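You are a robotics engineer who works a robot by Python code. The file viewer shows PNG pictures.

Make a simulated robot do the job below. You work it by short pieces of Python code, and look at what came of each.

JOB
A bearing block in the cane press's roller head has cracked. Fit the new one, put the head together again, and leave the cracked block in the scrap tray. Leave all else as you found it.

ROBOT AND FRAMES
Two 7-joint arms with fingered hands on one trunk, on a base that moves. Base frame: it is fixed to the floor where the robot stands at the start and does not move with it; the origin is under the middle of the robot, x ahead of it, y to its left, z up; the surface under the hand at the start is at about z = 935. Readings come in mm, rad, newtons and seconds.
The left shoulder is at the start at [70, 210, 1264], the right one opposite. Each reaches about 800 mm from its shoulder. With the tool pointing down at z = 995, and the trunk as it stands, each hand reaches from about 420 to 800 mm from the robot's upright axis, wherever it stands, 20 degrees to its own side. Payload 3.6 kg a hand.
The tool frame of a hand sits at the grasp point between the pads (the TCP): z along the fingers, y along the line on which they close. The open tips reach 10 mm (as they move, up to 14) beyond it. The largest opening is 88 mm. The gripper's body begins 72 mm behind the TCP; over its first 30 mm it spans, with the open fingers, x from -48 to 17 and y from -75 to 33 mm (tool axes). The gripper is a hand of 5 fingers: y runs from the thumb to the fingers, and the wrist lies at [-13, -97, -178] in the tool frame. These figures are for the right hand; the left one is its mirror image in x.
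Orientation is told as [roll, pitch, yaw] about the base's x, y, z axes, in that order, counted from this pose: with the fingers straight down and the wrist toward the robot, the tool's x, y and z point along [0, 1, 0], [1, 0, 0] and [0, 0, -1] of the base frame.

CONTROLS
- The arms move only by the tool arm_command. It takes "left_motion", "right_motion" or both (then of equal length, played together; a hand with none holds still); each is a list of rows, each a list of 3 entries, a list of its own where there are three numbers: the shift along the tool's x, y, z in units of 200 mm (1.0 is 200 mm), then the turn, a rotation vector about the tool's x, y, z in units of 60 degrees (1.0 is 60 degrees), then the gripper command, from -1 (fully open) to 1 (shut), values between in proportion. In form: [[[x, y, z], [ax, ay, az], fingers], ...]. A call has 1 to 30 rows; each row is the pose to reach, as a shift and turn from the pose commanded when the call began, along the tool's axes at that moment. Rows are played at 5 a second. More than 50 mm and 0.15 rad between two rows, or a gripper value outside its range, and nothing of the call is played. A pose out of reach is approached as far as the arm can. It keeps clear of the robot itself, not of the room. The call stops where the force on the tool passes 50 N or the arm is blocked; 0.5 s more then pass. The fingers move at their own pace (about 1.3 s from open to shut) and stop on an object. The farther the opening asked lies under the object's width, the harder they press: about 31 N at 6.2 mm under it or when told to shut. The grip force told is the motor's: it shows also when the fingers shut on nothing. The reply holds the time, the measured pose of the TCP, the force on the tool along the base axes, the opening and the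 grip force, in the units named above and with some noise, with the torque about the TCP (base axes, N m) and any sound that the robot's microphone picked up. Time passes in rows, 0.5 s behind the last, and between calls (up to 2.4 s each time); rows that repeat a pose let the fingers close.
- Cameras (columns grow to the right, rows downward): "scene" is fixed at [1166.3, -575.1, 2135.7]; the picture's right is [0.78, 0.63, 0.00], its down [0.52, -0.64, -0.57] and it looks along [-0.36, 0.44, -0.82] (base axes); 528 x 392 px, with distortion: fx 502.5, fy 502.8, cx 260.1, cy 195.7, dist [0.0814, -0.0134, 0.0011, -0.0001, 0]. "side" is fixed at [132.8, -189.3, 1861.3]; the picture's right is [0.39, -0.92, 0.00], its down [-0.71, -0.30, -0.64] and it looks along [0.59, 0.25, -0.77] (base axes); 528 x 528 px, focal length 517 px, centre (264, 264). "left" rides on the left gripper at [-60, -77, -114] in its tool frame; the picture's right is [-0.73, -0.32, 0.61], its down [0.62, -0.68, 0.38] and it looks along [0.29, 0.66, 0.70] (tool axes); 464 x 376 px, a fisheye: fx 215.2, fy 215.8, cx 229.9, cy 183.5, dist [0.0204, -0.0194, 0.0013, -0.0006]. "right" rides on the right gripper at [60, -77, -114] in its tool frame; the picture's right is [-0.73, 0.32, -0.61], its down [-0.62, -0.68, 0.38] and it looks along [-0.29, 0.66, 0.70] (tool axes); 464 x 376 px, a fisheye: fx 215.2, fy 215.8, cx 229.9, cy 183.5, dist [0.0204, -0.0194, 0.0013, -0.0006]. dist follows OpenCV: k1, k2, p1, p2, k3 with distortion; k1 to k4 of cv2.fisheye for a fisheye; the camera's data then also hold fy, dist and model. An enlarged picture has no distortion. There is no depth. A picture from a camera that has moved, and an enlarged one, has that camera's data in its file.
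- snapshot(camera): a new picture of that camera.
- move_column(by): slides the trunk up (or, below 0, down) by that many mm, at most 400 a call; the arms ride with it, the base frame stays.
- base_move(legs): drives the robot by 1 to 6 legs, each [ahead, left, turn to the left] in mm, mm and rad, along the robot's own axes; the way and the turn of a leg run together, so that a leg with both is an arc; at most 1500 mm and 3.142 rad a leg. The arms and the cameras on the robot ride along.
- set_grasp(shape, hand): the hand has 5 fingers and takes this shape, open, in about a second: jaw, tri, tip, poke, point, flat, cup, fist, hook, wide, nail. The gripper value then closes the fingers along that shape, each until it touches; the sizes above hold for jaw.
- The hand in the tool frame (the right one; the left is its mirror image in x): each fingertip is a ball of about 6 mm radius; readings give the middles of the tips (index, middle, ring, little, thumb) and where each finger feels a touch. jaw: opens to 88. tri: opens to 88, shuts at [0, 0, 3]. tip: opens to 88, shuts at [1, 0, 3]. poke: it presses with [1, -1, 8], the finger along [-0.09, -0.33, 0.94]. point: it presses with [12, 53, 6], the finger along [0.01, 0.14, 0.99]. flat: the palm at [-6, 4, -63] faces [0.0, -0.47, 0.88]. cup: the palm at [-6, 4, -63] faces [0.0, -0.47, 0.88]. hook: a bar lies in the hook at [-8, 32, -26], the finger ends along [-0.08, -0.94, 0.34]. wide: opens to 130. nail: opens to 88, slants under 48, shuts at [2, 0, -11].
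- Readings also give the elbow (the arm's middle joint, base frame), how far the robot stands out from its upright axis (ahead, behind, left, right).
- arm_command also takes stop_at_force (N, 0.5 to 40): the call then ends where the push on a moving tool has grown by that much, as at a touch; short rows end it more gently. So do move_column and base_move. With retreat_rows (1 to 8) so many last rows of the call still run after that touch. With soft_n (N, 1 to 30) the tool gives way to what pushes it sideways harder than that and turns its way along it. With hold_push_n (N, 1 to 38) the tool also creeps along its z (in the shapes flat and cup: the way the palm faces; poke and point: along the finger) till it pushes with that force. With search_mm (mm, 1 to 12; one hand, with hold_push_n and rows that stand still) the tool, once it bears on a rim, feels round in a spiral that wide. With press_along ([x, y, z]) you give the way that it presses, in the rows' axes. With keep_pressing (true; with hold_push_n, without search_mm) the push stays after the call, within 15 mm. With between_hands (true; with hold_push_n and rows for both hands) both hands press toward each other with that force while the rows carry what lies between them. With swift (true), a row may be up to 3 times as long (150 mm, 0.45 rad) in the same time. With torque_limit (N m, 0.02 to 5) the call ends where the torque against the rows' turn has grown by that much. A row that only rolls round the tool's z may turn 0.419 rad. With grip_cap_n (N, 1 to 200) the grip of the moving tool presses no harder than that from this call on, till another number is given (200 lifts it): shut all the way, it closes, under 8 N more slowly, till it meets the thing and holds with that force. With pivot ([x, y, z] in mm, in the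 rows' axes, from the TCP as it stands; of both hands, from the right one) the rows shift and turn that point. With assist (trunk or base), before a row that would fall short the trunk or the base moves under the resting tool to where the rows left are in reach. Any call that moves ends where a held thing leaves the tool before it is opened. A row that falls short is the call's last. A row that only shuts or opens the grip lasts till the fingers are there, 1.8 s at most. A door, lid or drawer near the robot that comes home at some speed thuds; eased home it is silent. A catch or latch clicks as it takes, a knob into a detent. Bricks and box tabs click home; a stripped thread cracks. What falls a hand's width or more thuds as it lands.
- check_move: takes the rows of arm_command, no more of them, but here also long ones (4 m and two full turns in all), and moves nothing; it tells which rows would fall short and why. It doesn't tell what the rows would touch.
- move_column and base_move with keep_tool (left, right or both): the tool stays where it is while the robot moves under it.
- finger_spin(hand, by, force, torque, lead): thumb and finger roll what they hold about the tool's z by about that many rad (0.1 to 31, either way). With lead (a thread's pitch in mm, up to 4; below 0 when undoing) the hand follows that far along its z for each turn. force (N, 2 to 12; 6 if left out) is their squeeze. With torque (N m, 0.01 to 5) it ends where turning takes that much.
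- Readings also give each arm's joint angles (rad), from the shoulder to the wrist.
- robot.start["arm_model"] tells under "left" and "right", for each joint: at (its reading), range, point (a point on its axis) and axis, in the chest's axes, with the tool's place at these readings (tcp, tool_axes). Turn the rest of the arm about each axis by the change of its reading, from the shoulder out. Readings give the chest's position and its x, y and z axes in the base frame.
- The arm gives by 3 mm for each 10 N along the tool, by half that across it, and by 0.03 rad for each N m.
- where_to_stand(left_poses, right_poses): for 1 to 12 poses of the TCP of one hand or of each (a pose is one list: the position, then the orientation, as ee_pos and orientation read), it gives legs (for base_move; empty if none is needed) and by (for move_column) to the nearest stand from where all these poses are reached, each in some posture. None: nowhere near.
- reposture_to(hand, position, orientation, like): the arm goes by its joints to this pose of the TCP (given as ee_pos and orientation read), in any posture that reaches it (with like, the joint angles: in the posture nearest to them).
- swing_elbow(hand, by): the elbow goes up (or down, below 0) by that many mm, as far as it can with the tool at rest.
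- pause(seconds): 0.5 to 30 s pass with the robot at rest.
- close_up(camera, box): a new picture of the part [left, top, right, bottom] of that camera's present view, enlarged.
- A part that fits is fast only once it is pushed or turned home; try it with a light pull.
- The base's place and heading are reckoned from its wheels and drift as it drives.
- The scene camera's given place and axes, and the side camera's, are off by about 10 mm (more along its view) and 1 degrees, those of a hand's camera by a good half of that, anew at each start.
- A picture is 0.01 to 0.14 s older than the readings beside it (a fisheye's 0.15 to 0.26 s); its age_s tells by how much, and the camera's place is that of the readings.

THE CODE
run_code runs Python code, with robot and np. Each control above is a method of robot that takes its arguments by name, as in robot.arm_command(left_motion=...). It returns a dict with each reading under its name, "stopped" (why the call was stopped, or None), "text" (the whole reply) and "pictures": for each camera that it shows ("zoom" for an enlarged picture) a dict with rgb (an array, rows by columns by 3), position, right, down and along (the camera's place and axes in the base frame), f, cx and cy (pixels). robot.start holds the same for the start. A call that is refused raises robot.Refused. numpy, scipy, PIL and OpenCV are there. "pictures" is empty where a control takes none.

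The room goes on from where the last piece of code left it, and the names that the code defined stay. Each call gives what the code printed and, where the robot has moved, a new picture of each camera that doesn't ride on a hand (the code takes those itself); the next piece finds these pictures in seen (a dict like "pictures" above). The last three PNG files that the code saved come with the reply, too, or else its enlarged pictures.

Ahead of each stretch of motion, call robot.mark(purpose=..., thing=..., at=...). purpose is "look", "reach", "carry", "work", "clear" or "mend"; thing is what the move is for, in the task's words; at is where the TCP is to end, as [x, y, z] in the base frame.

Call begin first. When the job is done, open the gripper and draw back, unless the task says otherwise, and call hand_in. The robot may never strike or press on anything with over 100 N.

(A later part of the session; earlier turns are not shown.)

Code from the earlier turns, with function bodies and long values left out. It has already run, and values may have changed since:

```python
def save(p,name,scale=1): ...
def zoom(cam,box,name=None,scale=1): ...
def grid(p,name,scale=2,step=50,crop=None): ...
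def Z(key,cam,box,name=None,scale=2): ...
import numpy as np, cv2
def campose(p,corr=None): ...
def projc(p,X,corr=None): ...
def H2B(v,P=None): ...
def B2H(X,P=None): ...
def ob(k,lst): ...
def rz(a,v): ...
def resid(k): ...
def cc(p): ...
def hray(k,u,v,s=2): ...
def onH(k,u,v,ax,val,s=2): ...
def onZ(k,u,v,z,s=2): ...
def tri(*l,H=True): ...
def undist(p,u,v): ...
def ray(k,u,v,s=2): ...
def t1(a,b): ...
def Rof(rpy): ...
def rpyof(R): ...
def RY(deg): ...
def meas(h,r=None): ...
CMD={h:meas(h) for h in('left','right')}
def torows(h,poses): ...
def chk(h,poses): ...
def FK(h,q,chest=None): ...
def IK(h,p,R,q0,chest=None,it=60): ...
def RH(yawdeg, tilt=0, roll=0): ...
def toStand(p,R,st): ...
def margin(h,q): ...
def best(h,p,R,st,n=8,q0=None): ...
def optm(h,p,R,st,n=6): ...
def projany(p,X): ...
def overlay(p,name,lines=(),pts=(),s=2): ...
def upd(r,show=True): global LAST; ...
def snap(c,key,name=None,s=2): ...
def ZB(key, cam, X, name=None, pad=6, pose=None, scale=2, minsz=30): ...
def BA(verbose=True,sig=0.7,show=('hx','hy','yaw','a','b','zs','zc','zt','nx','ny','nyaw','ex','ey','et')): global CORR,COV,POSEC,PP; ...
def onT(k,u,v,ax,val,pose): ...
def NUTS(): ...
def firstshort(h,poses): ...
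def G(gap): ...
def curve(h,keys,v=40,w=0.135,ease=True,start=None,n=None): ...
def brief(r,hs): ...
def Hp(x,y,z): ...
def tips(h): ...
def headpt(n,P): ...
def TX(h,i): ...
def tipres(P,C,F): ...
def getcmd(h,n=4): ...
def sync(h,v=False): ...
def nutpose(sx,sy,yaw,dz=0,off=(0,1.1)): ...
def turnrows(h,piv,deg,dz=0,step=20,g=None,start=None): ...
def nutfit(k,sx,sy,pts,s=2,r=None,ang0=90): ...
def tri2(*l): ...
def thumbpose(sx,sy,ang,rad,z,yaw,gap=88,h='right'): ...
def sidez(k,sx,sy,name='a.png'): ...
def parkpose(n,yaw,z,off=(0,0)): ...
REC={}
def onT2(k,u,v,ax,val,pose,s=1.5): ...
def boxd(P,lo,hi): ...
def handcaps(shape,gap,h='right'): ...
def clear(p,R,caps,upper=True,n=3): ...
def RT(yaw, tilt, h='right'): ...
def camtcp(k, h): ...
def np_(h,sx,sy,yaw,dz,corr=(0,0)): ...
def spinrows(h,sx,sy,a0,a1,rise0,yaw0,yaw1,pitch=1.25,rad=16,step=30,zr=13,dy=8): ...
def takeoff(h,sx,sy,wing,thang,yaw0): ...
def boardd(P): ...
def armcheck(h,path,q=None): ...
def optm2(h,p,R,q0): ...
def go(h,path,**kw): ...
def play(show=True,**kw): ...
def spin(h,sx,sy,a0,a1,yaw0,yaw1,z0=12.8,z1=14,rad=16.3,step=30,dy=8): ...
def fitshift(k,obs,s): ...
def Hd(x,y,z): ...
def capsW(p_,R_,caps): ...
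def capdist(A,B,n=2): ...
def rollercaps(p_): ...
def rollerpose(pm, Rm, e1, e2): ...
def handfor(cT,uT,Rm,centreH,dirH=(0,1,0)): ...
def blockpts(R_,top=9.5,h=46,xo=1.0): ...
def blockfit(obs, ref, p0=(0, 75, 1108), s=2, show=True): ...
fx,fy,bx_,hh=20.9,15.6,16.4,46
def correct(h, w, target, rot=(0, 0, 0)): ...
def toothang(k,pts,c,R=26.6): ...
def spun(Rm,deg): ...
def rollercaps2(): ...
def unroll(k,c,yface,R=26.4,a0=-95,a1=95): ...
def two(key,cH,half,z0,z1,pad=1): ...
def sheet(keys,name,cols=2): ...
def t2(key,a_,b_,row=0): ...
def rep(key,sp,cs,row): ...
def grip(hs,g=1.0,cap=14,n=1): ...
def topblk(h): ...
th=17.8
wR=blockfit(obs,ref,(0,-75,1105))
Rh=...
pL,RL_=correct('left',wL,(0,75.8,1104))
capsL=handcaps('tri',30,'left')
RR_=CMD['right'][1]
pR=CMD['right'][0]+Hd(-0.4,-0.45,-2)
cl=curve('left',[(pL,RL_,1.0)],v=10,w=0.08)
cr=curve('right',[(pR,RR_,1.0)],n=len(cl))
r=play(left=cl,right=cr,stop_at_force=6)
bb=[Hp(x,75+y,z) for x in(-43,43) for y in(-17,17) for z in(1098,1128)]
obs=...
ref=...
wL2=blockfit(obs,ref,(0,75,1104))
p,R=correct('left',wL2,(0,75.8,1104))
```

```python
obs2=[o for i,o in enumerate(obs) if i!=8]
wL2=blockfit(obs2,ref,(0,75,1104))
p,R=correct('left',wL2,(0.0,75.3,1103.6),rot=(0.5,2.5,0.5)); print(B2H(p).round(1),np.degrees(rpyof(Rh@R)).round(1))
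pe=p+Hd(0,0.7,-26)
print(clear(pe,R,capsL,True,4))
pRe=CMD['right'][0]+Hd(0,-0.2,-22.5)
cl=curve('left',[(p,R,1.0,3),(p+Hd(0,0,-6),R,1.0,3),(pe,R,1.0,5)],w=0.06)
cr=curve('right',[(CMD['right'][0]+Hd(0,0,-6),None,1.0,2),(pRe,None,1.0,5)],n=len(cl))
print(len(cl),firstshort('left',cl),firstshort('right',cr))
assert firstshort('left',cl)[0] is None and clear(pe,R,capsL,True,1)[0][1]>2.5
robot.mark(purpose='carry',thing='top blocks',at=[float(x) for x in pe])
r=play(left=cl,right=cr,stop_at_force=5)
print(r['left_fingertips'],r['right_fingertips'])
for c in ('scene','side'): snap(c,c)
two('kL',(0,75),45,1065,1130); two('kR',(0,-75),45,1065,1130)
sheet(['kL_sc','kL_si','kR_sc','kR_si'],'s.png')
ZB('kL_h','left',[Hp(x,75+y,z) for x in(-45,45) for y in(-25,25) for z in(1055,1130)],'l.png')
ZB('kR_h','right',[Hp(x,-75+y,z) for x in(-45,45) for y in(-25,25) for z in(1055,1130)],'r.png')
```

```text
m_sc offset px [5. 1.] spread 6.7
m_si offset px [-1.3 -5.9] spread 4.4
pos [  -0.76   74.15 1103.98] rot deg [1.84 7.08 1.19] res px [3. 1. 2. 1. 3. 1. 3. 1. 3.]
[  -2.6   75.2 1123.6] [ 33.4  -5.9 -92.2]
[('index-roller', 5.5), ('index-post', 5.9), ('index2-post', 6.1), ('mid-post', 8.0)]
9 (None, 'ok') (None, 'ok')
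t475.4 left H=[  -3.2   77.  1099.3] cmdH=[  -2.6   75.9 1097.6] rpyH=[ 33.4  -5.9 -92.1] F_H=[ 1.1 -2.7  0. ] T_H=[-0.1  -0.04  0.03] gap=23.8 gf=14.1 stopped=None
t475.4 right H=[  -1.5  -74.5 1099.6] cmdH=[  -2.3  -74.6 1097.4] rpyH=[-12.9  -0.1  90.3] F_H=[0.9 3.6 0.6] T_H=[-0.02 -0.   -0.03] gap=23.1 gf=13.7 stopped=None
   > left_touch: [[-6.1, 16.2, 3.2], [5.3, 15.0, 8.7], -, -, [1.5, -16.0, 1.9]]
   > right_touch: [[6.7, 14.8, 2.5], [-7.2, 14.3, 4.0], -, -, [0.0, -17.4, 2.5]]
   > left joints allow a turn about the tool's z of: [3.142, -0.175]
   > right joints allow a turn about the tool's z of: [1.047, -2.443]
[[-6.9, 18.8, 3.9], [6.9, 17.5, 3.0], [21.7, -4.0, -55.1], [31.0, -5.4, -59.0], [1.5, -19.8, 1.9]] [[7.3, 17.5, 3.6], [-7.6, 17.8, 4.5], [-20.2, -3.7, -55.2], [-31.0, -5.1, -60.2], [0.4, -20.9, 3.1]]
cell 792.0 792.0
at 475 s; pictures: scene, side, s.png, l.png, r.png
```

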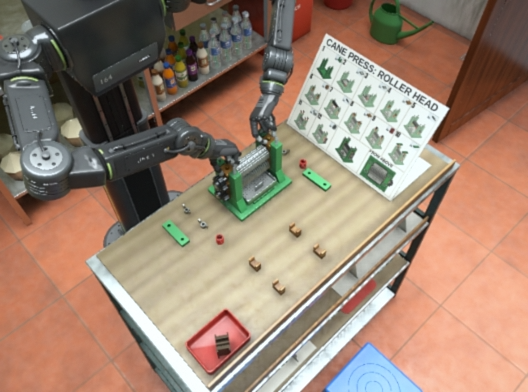

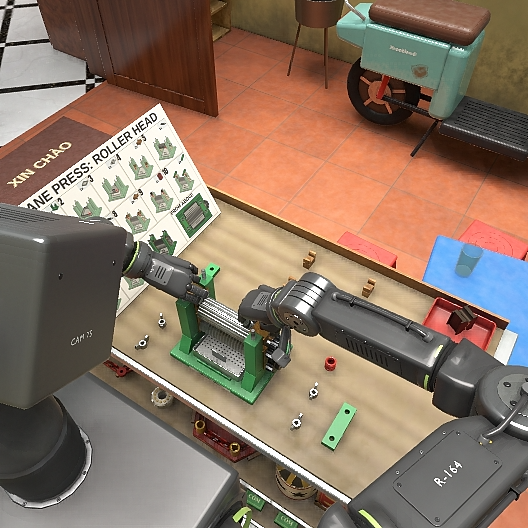

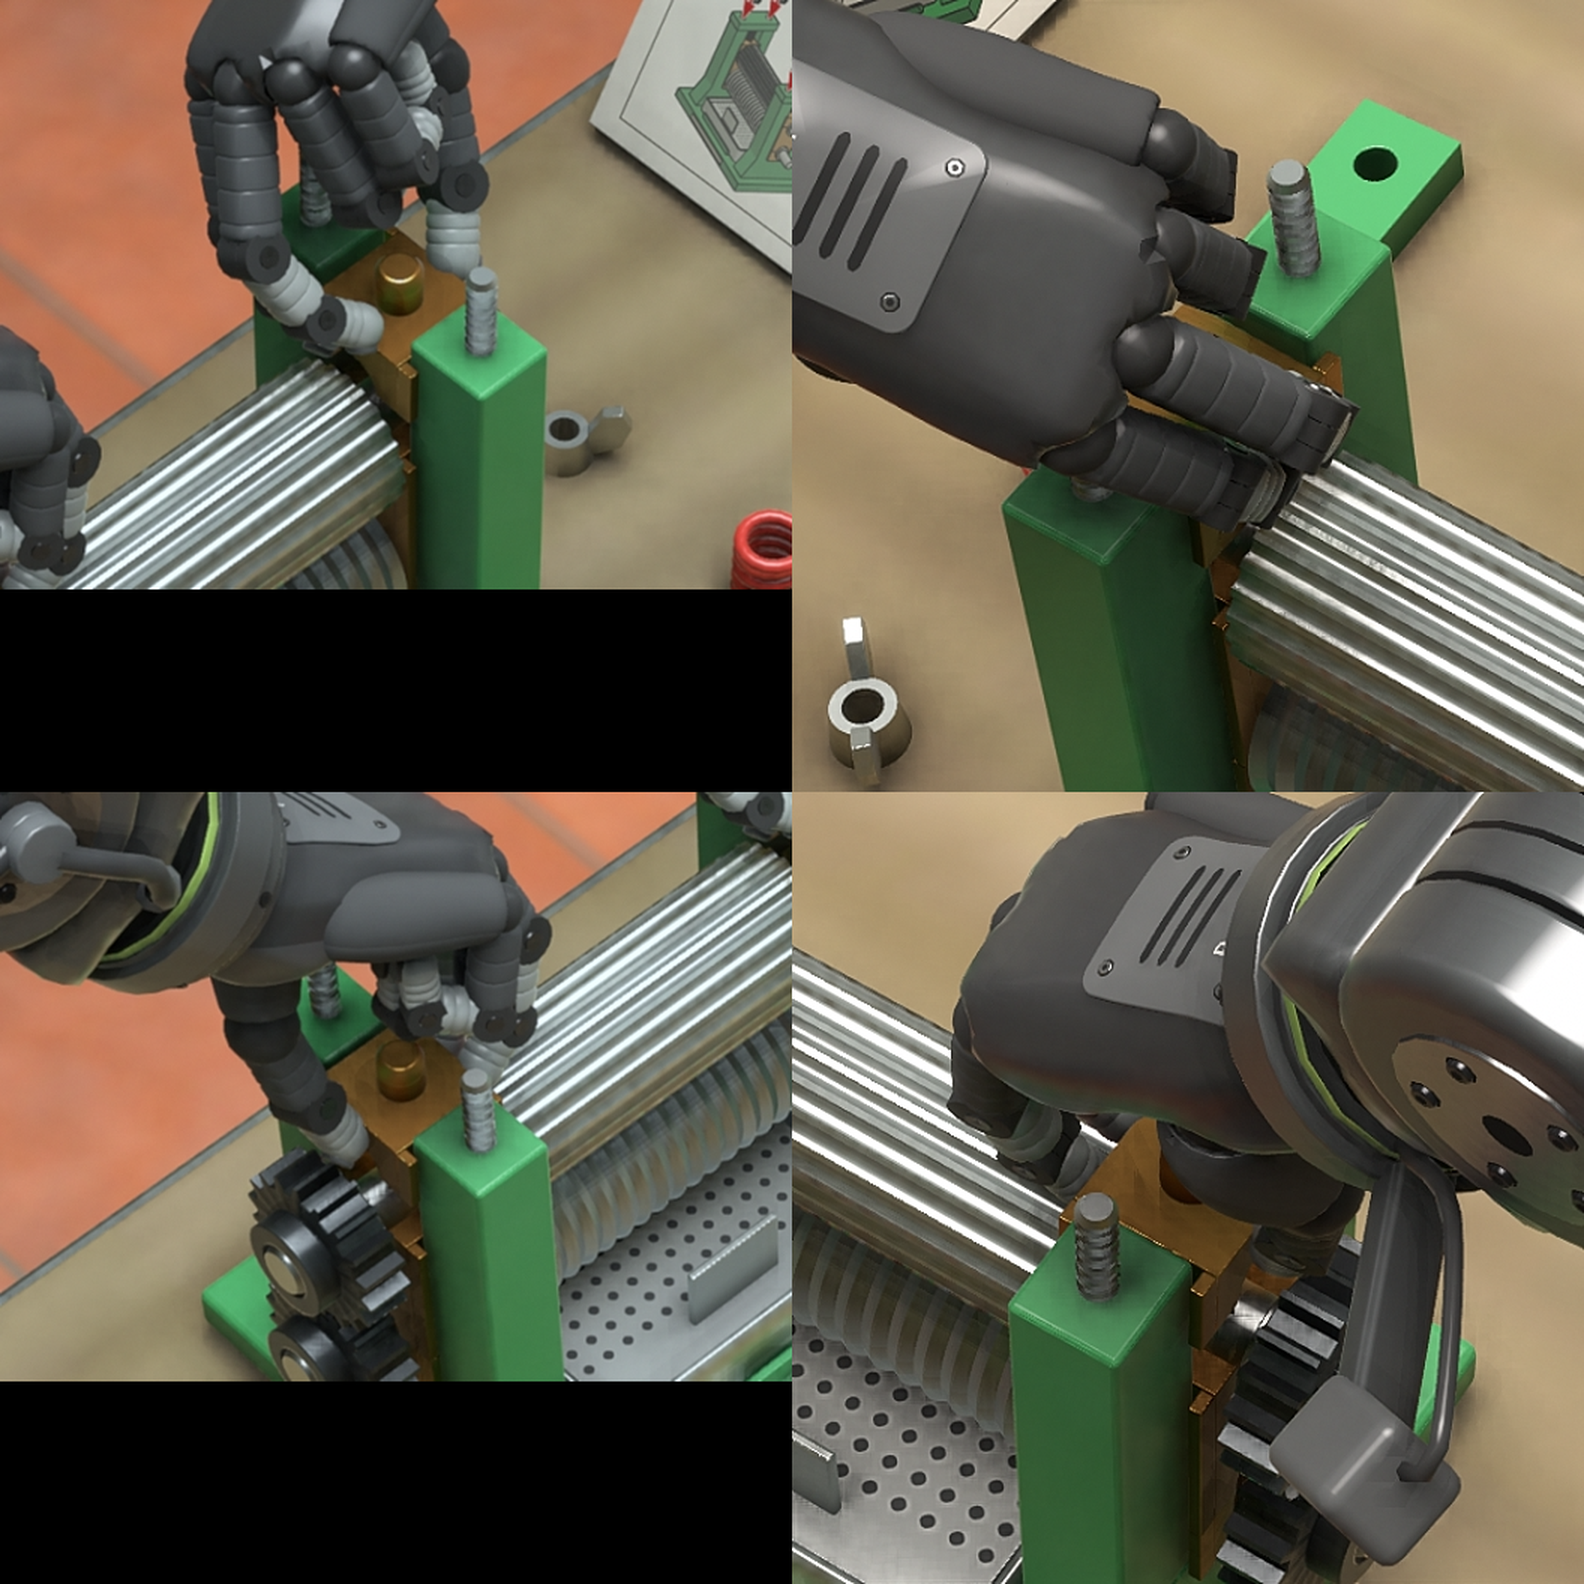

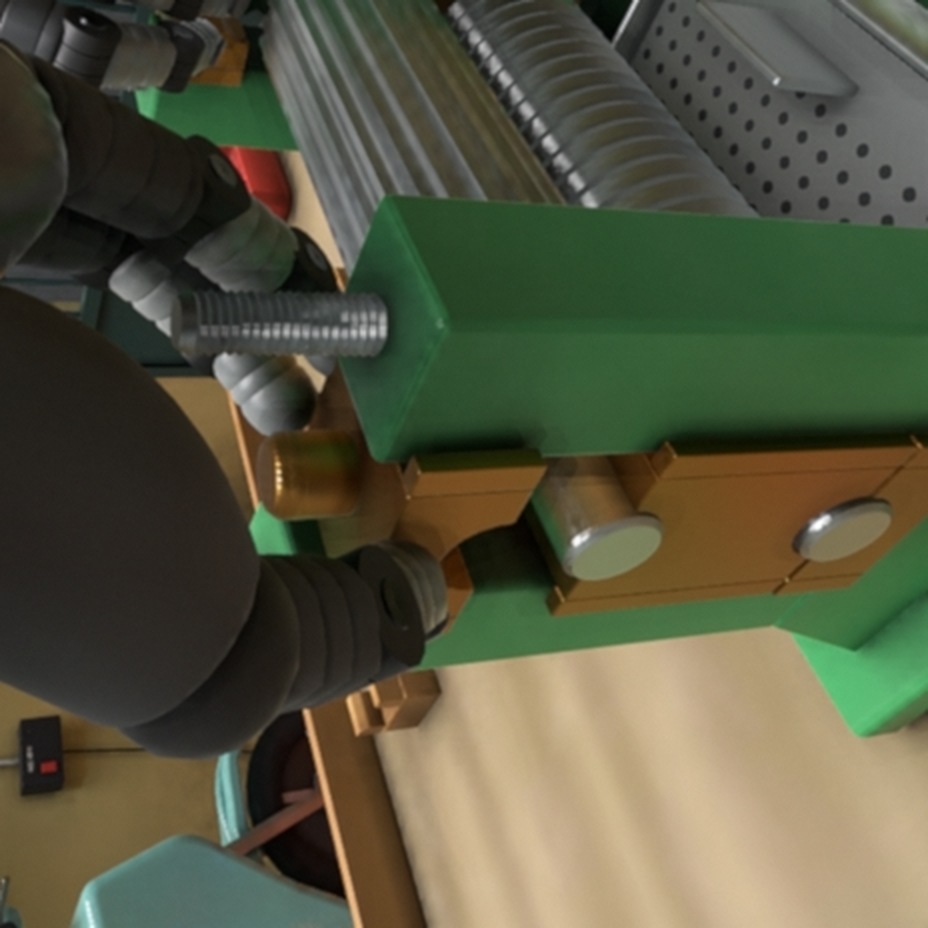

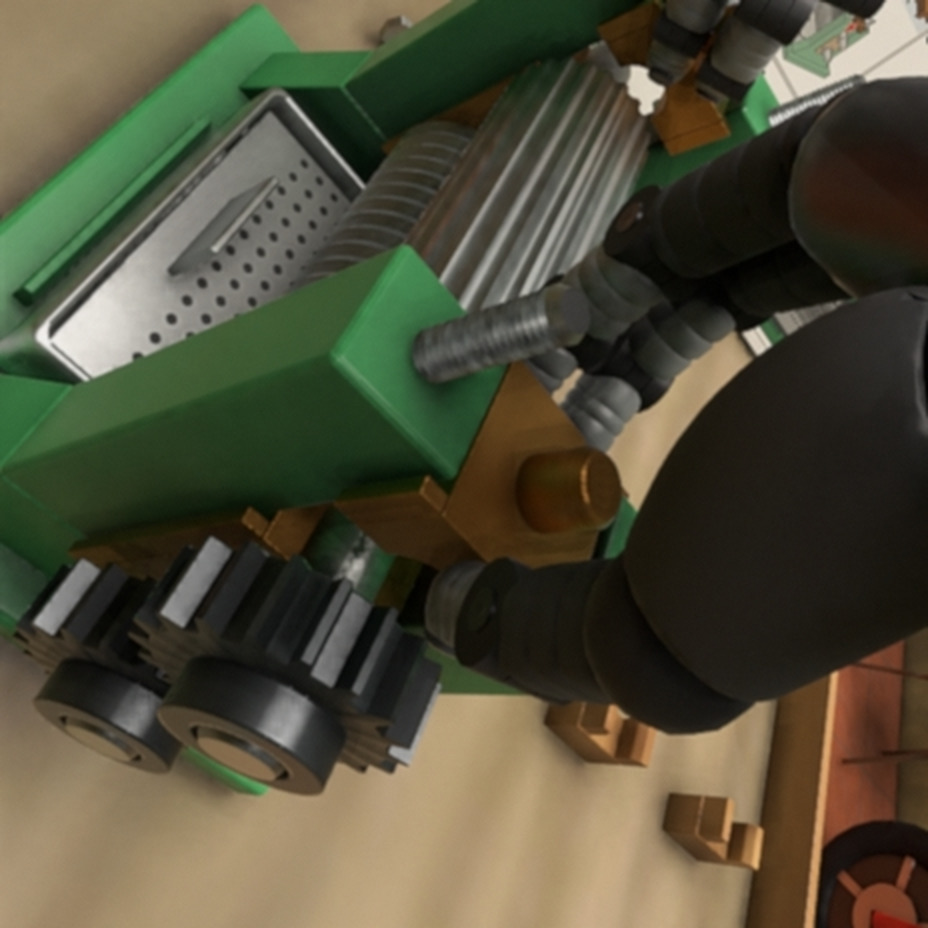

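```python
two('sR',(80,-185),22,943,970); two('sL',(50.7,168),22,943,970)
sheet(['sR_sc','sR_si','sL_sc','sL_si'],'s.png')
for k in REC: print(k,B2H(REC[k][0]).round(1) if isinstance(REC[k],tuple) else REC[k], np.degrees(rpyof(Rh@REC[k][1])).round(1) if isinstance(REC[k],tuple) else '')
```

```text
cell 792.0 792.0
capR [ -25.2 -257.4  953.6] [ 0.1  0.2 89.9]
sprR_seat [  -0.3  -76.8 1097.5] [-13.    0.   90.2]
sprR [  79.9 -184.4  961.6] [-13.1  -0.1  90.2]
blkR_seat [  -0.5  -76.  1088.1] [-27.    0.   90.2]
blkR [  79.6 -257.2  971.7] [-27.   -0.1  90.1]
capL [115.8 159.7 953.7] [  0.1   0.1 -89.9]
sprL_seat [  -0.6   74.7 1097.2] [ 13.   0. -90.]
sprL [ 34.4 160.8 960.7] [ 13.   0. -90.]
blkL_seat [   0.3   75.4 1087.5] [ 27.   0. -90.]
blkL [140.6  85.9 971. ] [ 27.1  -0.2 -90.1]
roller_seat [   0.3  -10.2 1051.1] [ 0.2  4.  -0.3]
at 475 s; pictures: s.png
```

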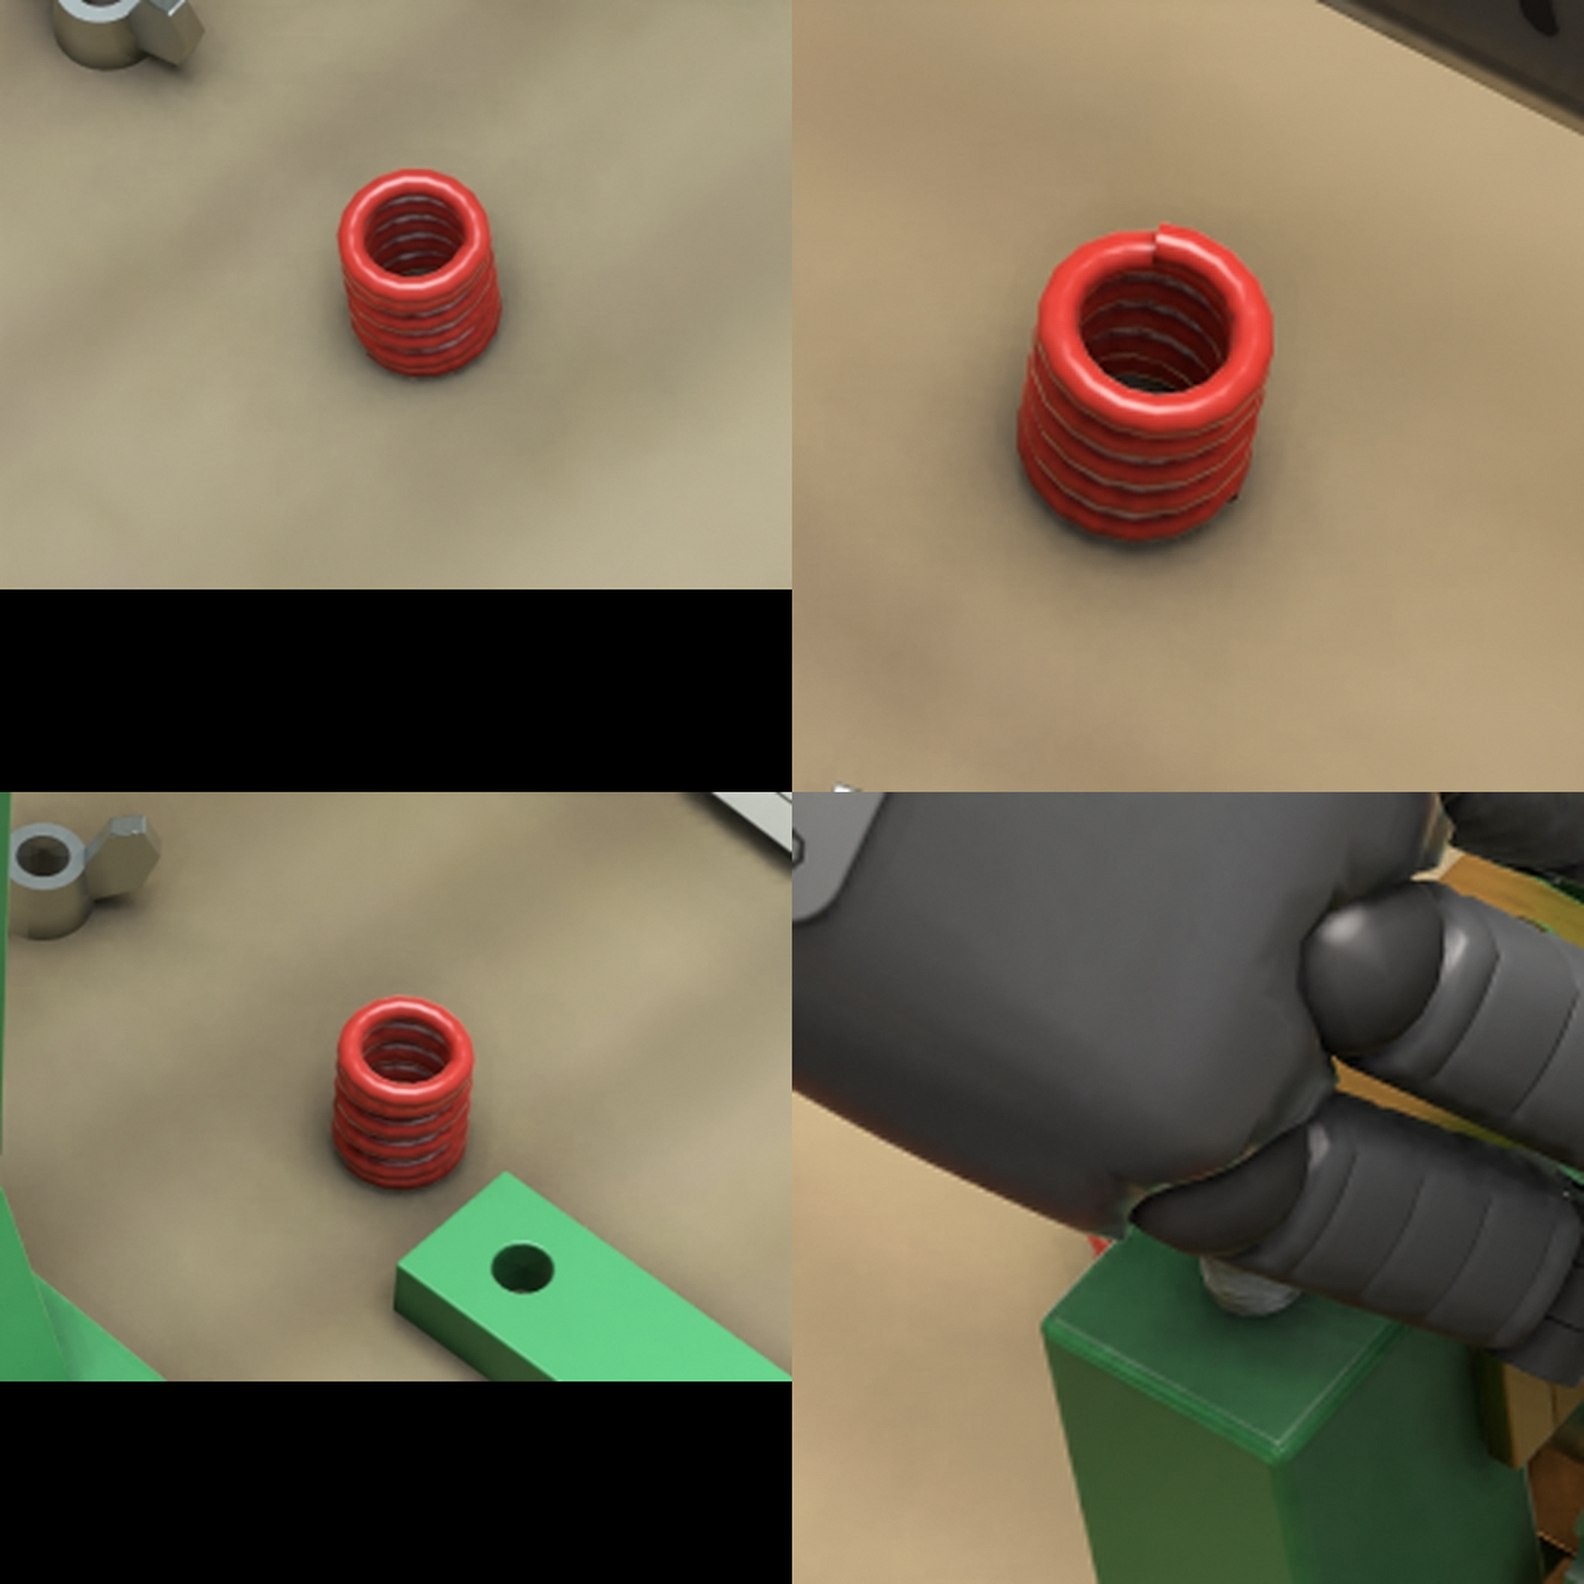

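```python
print(t2('sR',(414,234),(1154,331)))
print(onH('sR_sc',414,234,'z',966,1.5),onH('sR_si',1154-792,331,'z',966,1.5),onH('sL_sc',405,1052-792,'z',966,1.5))
robot.mark(purpose='clear',thing='top blocks',at=[float(x) for x in CMD['left'][0]+[0,0,45]])
r=grip(['left','right'],G(44),200)
for c in ('scene','side'): snap(c,c)
two('kL',(0,75),45,1050,1120); two('kR',(0,-75),45,1050,1120)
sheet(['kL_sc','kL_si','kR_sc','kR_si'],'s.png')
ZB('kL_h','left',[Hp(x,75+y,z) for x in(-45,45) for y in(-25,25) for z in(1035,1110)],'l.png')
ZB('kR_h','right',[Hp(x,-75+y,z) for x in(-45,45) for y in(-25,25) for z in(1035,1110)],'r.png')
```

```text
(array([  79.11, -181.78,  965.26]), [0.12, 0.12])
[  79.49 -181.9   966.  ] [  78.67 -182.04  966.  ] [ 51.31 168.33 966.  ]
t477.3 left H=[  -3.5   77.  1099. ] cmdH=[  -2.6   75.9 1097.6] rpyH=[ 33.2  -5.8 -92.1] F_H=[ 0.2  0.5 -0.1] T_H=[ 0.   -0.01 -0.01] gap=44.1 gf=0.1 stopped=None
t477.3 right H=[  -1.1  -74.6 1097.9] cmdH=[  -2.3  -74.6 1097.4] rpyH=[-12.9  -0.1  90.3] F_H=[-0.   0.2 -0.7] T_H=[-0.03  0.01 -0.04] gap=44.2 gf=0.0 stopped=None
   > left_mean force: [0.03, -0.66, -0.18]
   > right_mean force: [0.13, 0.63, -0.12]
   > left joints allow a turn about the tool's z of: [3.142, -0.175]
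   > right joints allow a turn about the tool's z of: [1.047, -2.443]
cell 792.0 792.0
at 477 s; pictures: scene, side, s.png, l.png, r.png
```

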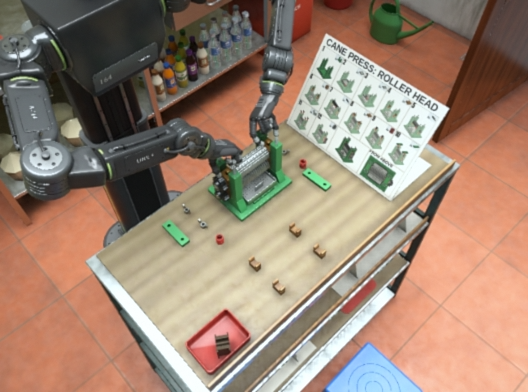

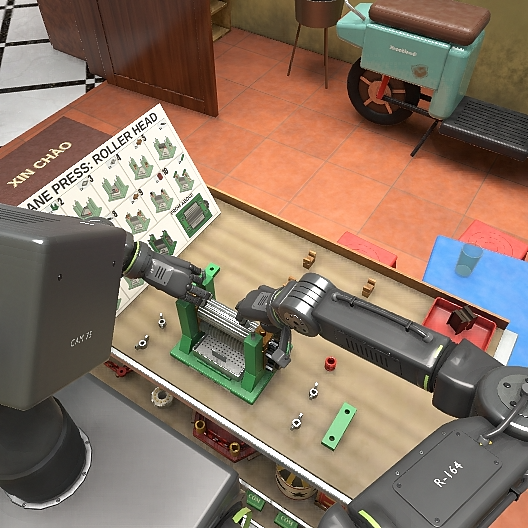

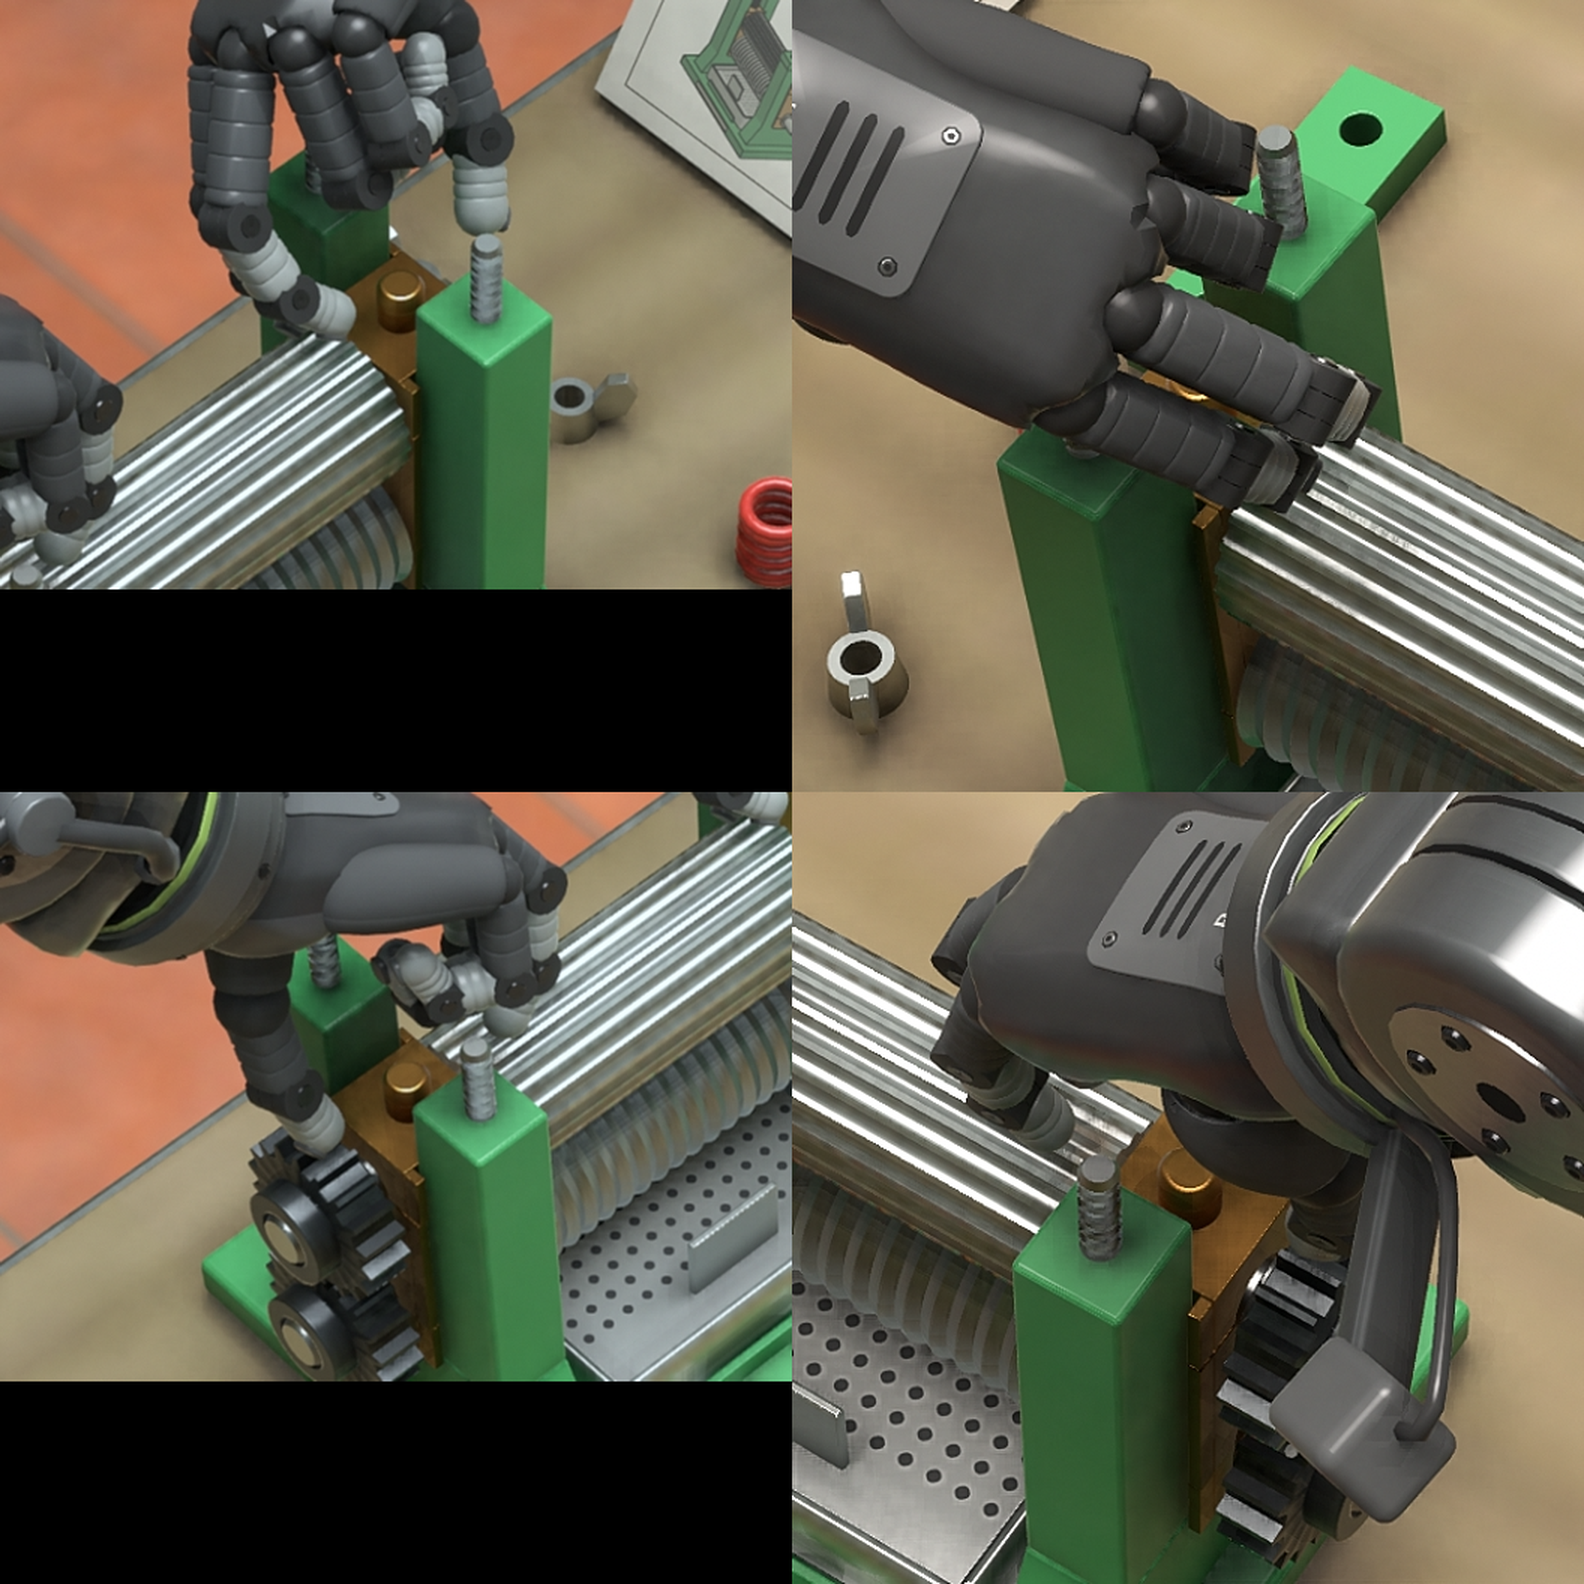

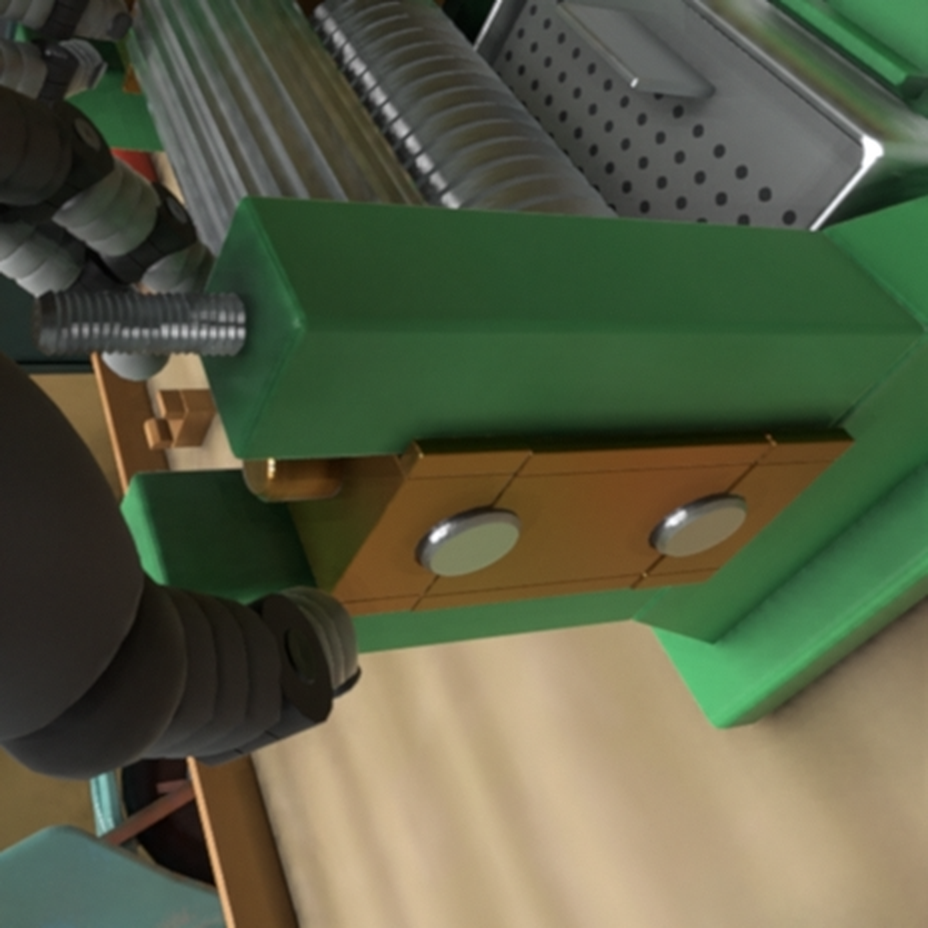

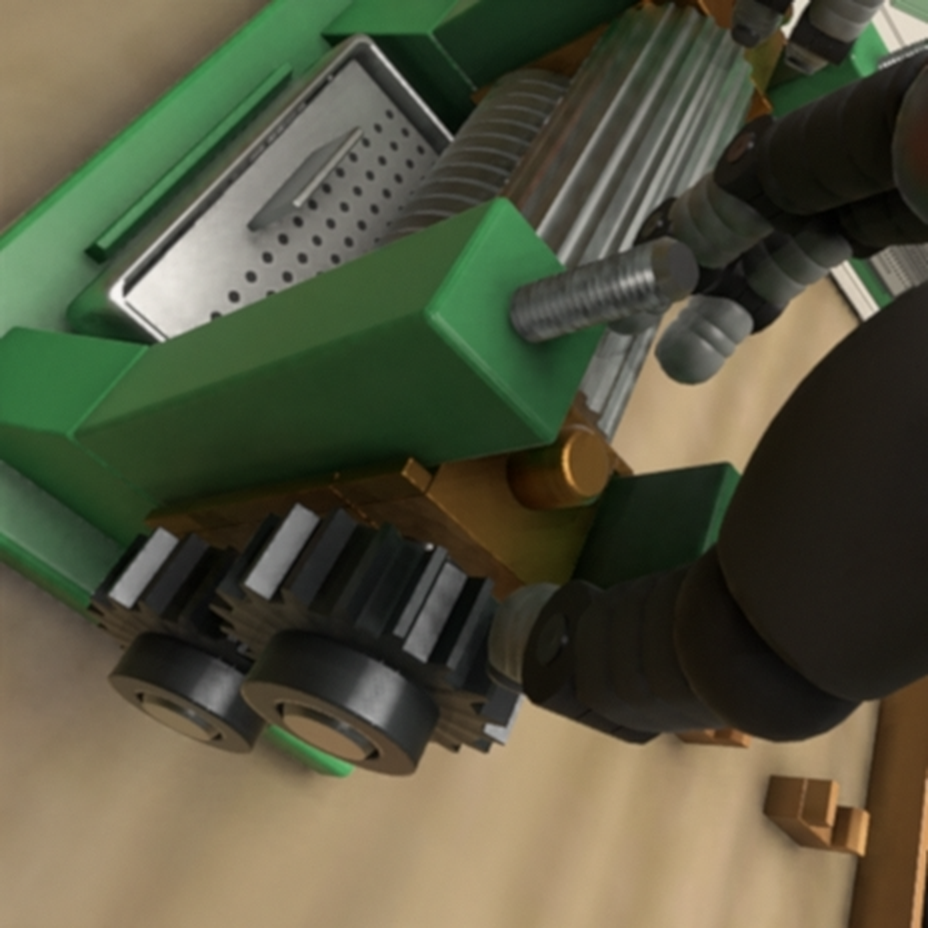

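```python
RsL,RsR=RT(-90,13,'left'),RT(90,13,'right')
gL,gR=Hp(50.3,166.9,963.5),Hp(78.9,-182.4,963.5)
g44=G(44); g40=G(40)
pL0,pR0=CMD['left'][0],CMD['right'][0]
kl=[(pL0+[0,0,28],None,g44,25),(Hp(4,88,1152),RT(-90,24,'left'),g44),(Hp(36,150,1125),RsL,g44),(gL+[0,0,75],RsL,g44),(gL+[0,0,14],RsL,g44,30)]
kr=[(pR0+[0,0,28],None,g44,25),(Hp(8,-90,1152),RsR,g44),(Hp(58,-162,1125),RsR,g44),(gR+[0,0,75],RsR,g44),(gR+[0,0,14],RsR,g44,30)]
cl=curve('left',kl); cr=curve('right',kr); N=max(len(cl),len(cr)); cl=curve('left',kl,n=N); cr=curve('right',kr,n=N)
def pathclear(h,c,gap=44,extra=[]):
    cp=handcaps('tri',gap,h)+extra; return [clear(p,R,cp,True,1)[0] for p,R,g in c]
print(N); print(pathclear('left',cl)); print(pathclear('right',cr))
print(armcheck('left',cl+[(gL,RsL,g44)]),armcheck('right',cr+[(gR,RsR,g44)]))
print(firstshort('left',cl+[(gL,RsL,g44)]),firstshort('right',cr+[(gR,RsR,g44)]))
```

```text
11
[('index-post', 12.3), ('index-post', 23.6), ('index-stud', 27.7), ('mid-stud', 16.8), ('mid-stud', 21.7), ('mid-post', 32.1), ('mid-post', 31.8), ('mid-post', 36.3), ('mid-post', 36.4), ('index-table', 34.7), ('index-table', 23.0)]
[('ring-stud', 11.4), ('index-post', 23.8), ('mid-stud', 18.4), ('index-stud', 16.9), ('index2-stud', 39.9), ('index2-post', 47.3), ('index2-gear', 47.0), ('index2-gear', 43.6), ('index2-gear', 45.3), ('index-table', 34.6), ('index-table', 23.0)]
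board 46 cam 42 head 115 margin 0.31 err 0.001 board 496 cam 480 head 112 margin 0.58 err 0.001
(None, 'ok') (None, 'ok')
at 477 s; pictures: scene, side
```

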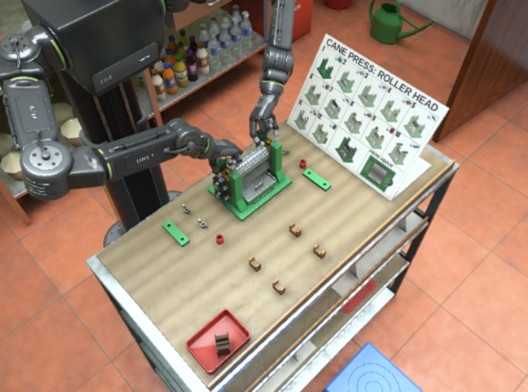

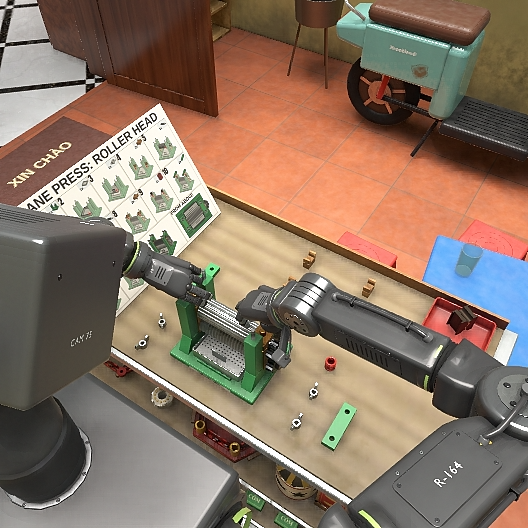

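```python
kl2=kl+[(gL,RsL,g44,12)]; kr2=kr+[(gR,RsR,g44,12)]
N=max(len(curve('left',kl2)),len(curve('right',kr2)))+1
cl=curve('left',kl2,n=N); cr=curve('right',kr2,n=N)
assert min(x[1] for x in pathclear('left',cl)+pathclear('right',cr))>6
robot.mark(purpose='reach',thing='springs',at=[float(x) for x in gR])
r=play(left=cl,right=cr)
for c in ('scene','side'): snap(c,c)
two('sR',(80,-183),25,943,985); two('sL',(50.7,168),25,943,985)
sheet(['sR_sc','sR_si','sL_sc','sL_si'],'s.png')
ZB('kL_h','left',[Hp(51+x,168+y,z) for x in(-25,25) for y in(-30,30) for z in(943,975)],'l.png',scale=1.5)
ZB('kR_h','right',[Hp(79+x,-182+y,z) for x in(-25,25) for y in(-30,30) for z in(943,975)],'r.png',scale=1.5)
tips('left');tips('right')
```

```text
t480.4 left H=[ 49.9 168.  963.4] cmdH=[ 50.3 166.9 963.5] rpyH=[ 13.1   0.3 -90.2] F_H=[0.4 0.1 0. ] T_H=[-0.03  0.04  0.02] gap=44.1 gf=0.1 stopped=None
t480.4 right H=[  79.3 -181.7  964. ] cmdH=[  78.9 -182.4  963.5] rpyH=[-12.9  -0.1  89.9] F_H=[ 1.1 -0.   0.4] T_H=[-0.01  0.02 -0.05] gap=44.2 gf=0.0 stopped=None
   > left joints allow a turn about the tool's z of: [2.269, -0.698]
   > right joints allow a turn about the tool's z of: [0.175, -2.443]
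cell 792.0 792.0
left [[-8.0, 28.5, 3.5], [6.9, 27.8, 2.9], [21.5, -5.9, -45.8], [30.6, -7.4, -52.3], [-0.3, -28.8, 1.3]] q [1.077, 1.063, -1.623, 1.431, 2.154, -0.738, -1.726]
right [[7.4, 28.0, 3.9], [-7.5, 28.4, 2.7], [-21.3, -6.2, -46.4], [-31.6, -7.1, -51.8], [-0.1, -28.5, 3.3]] q [1.178, 0.583, -1.738, 1.449, 1.669, -0.543, -0.969]
at 480 s; pictures: scene, side, s.png, l.png, r.png
```

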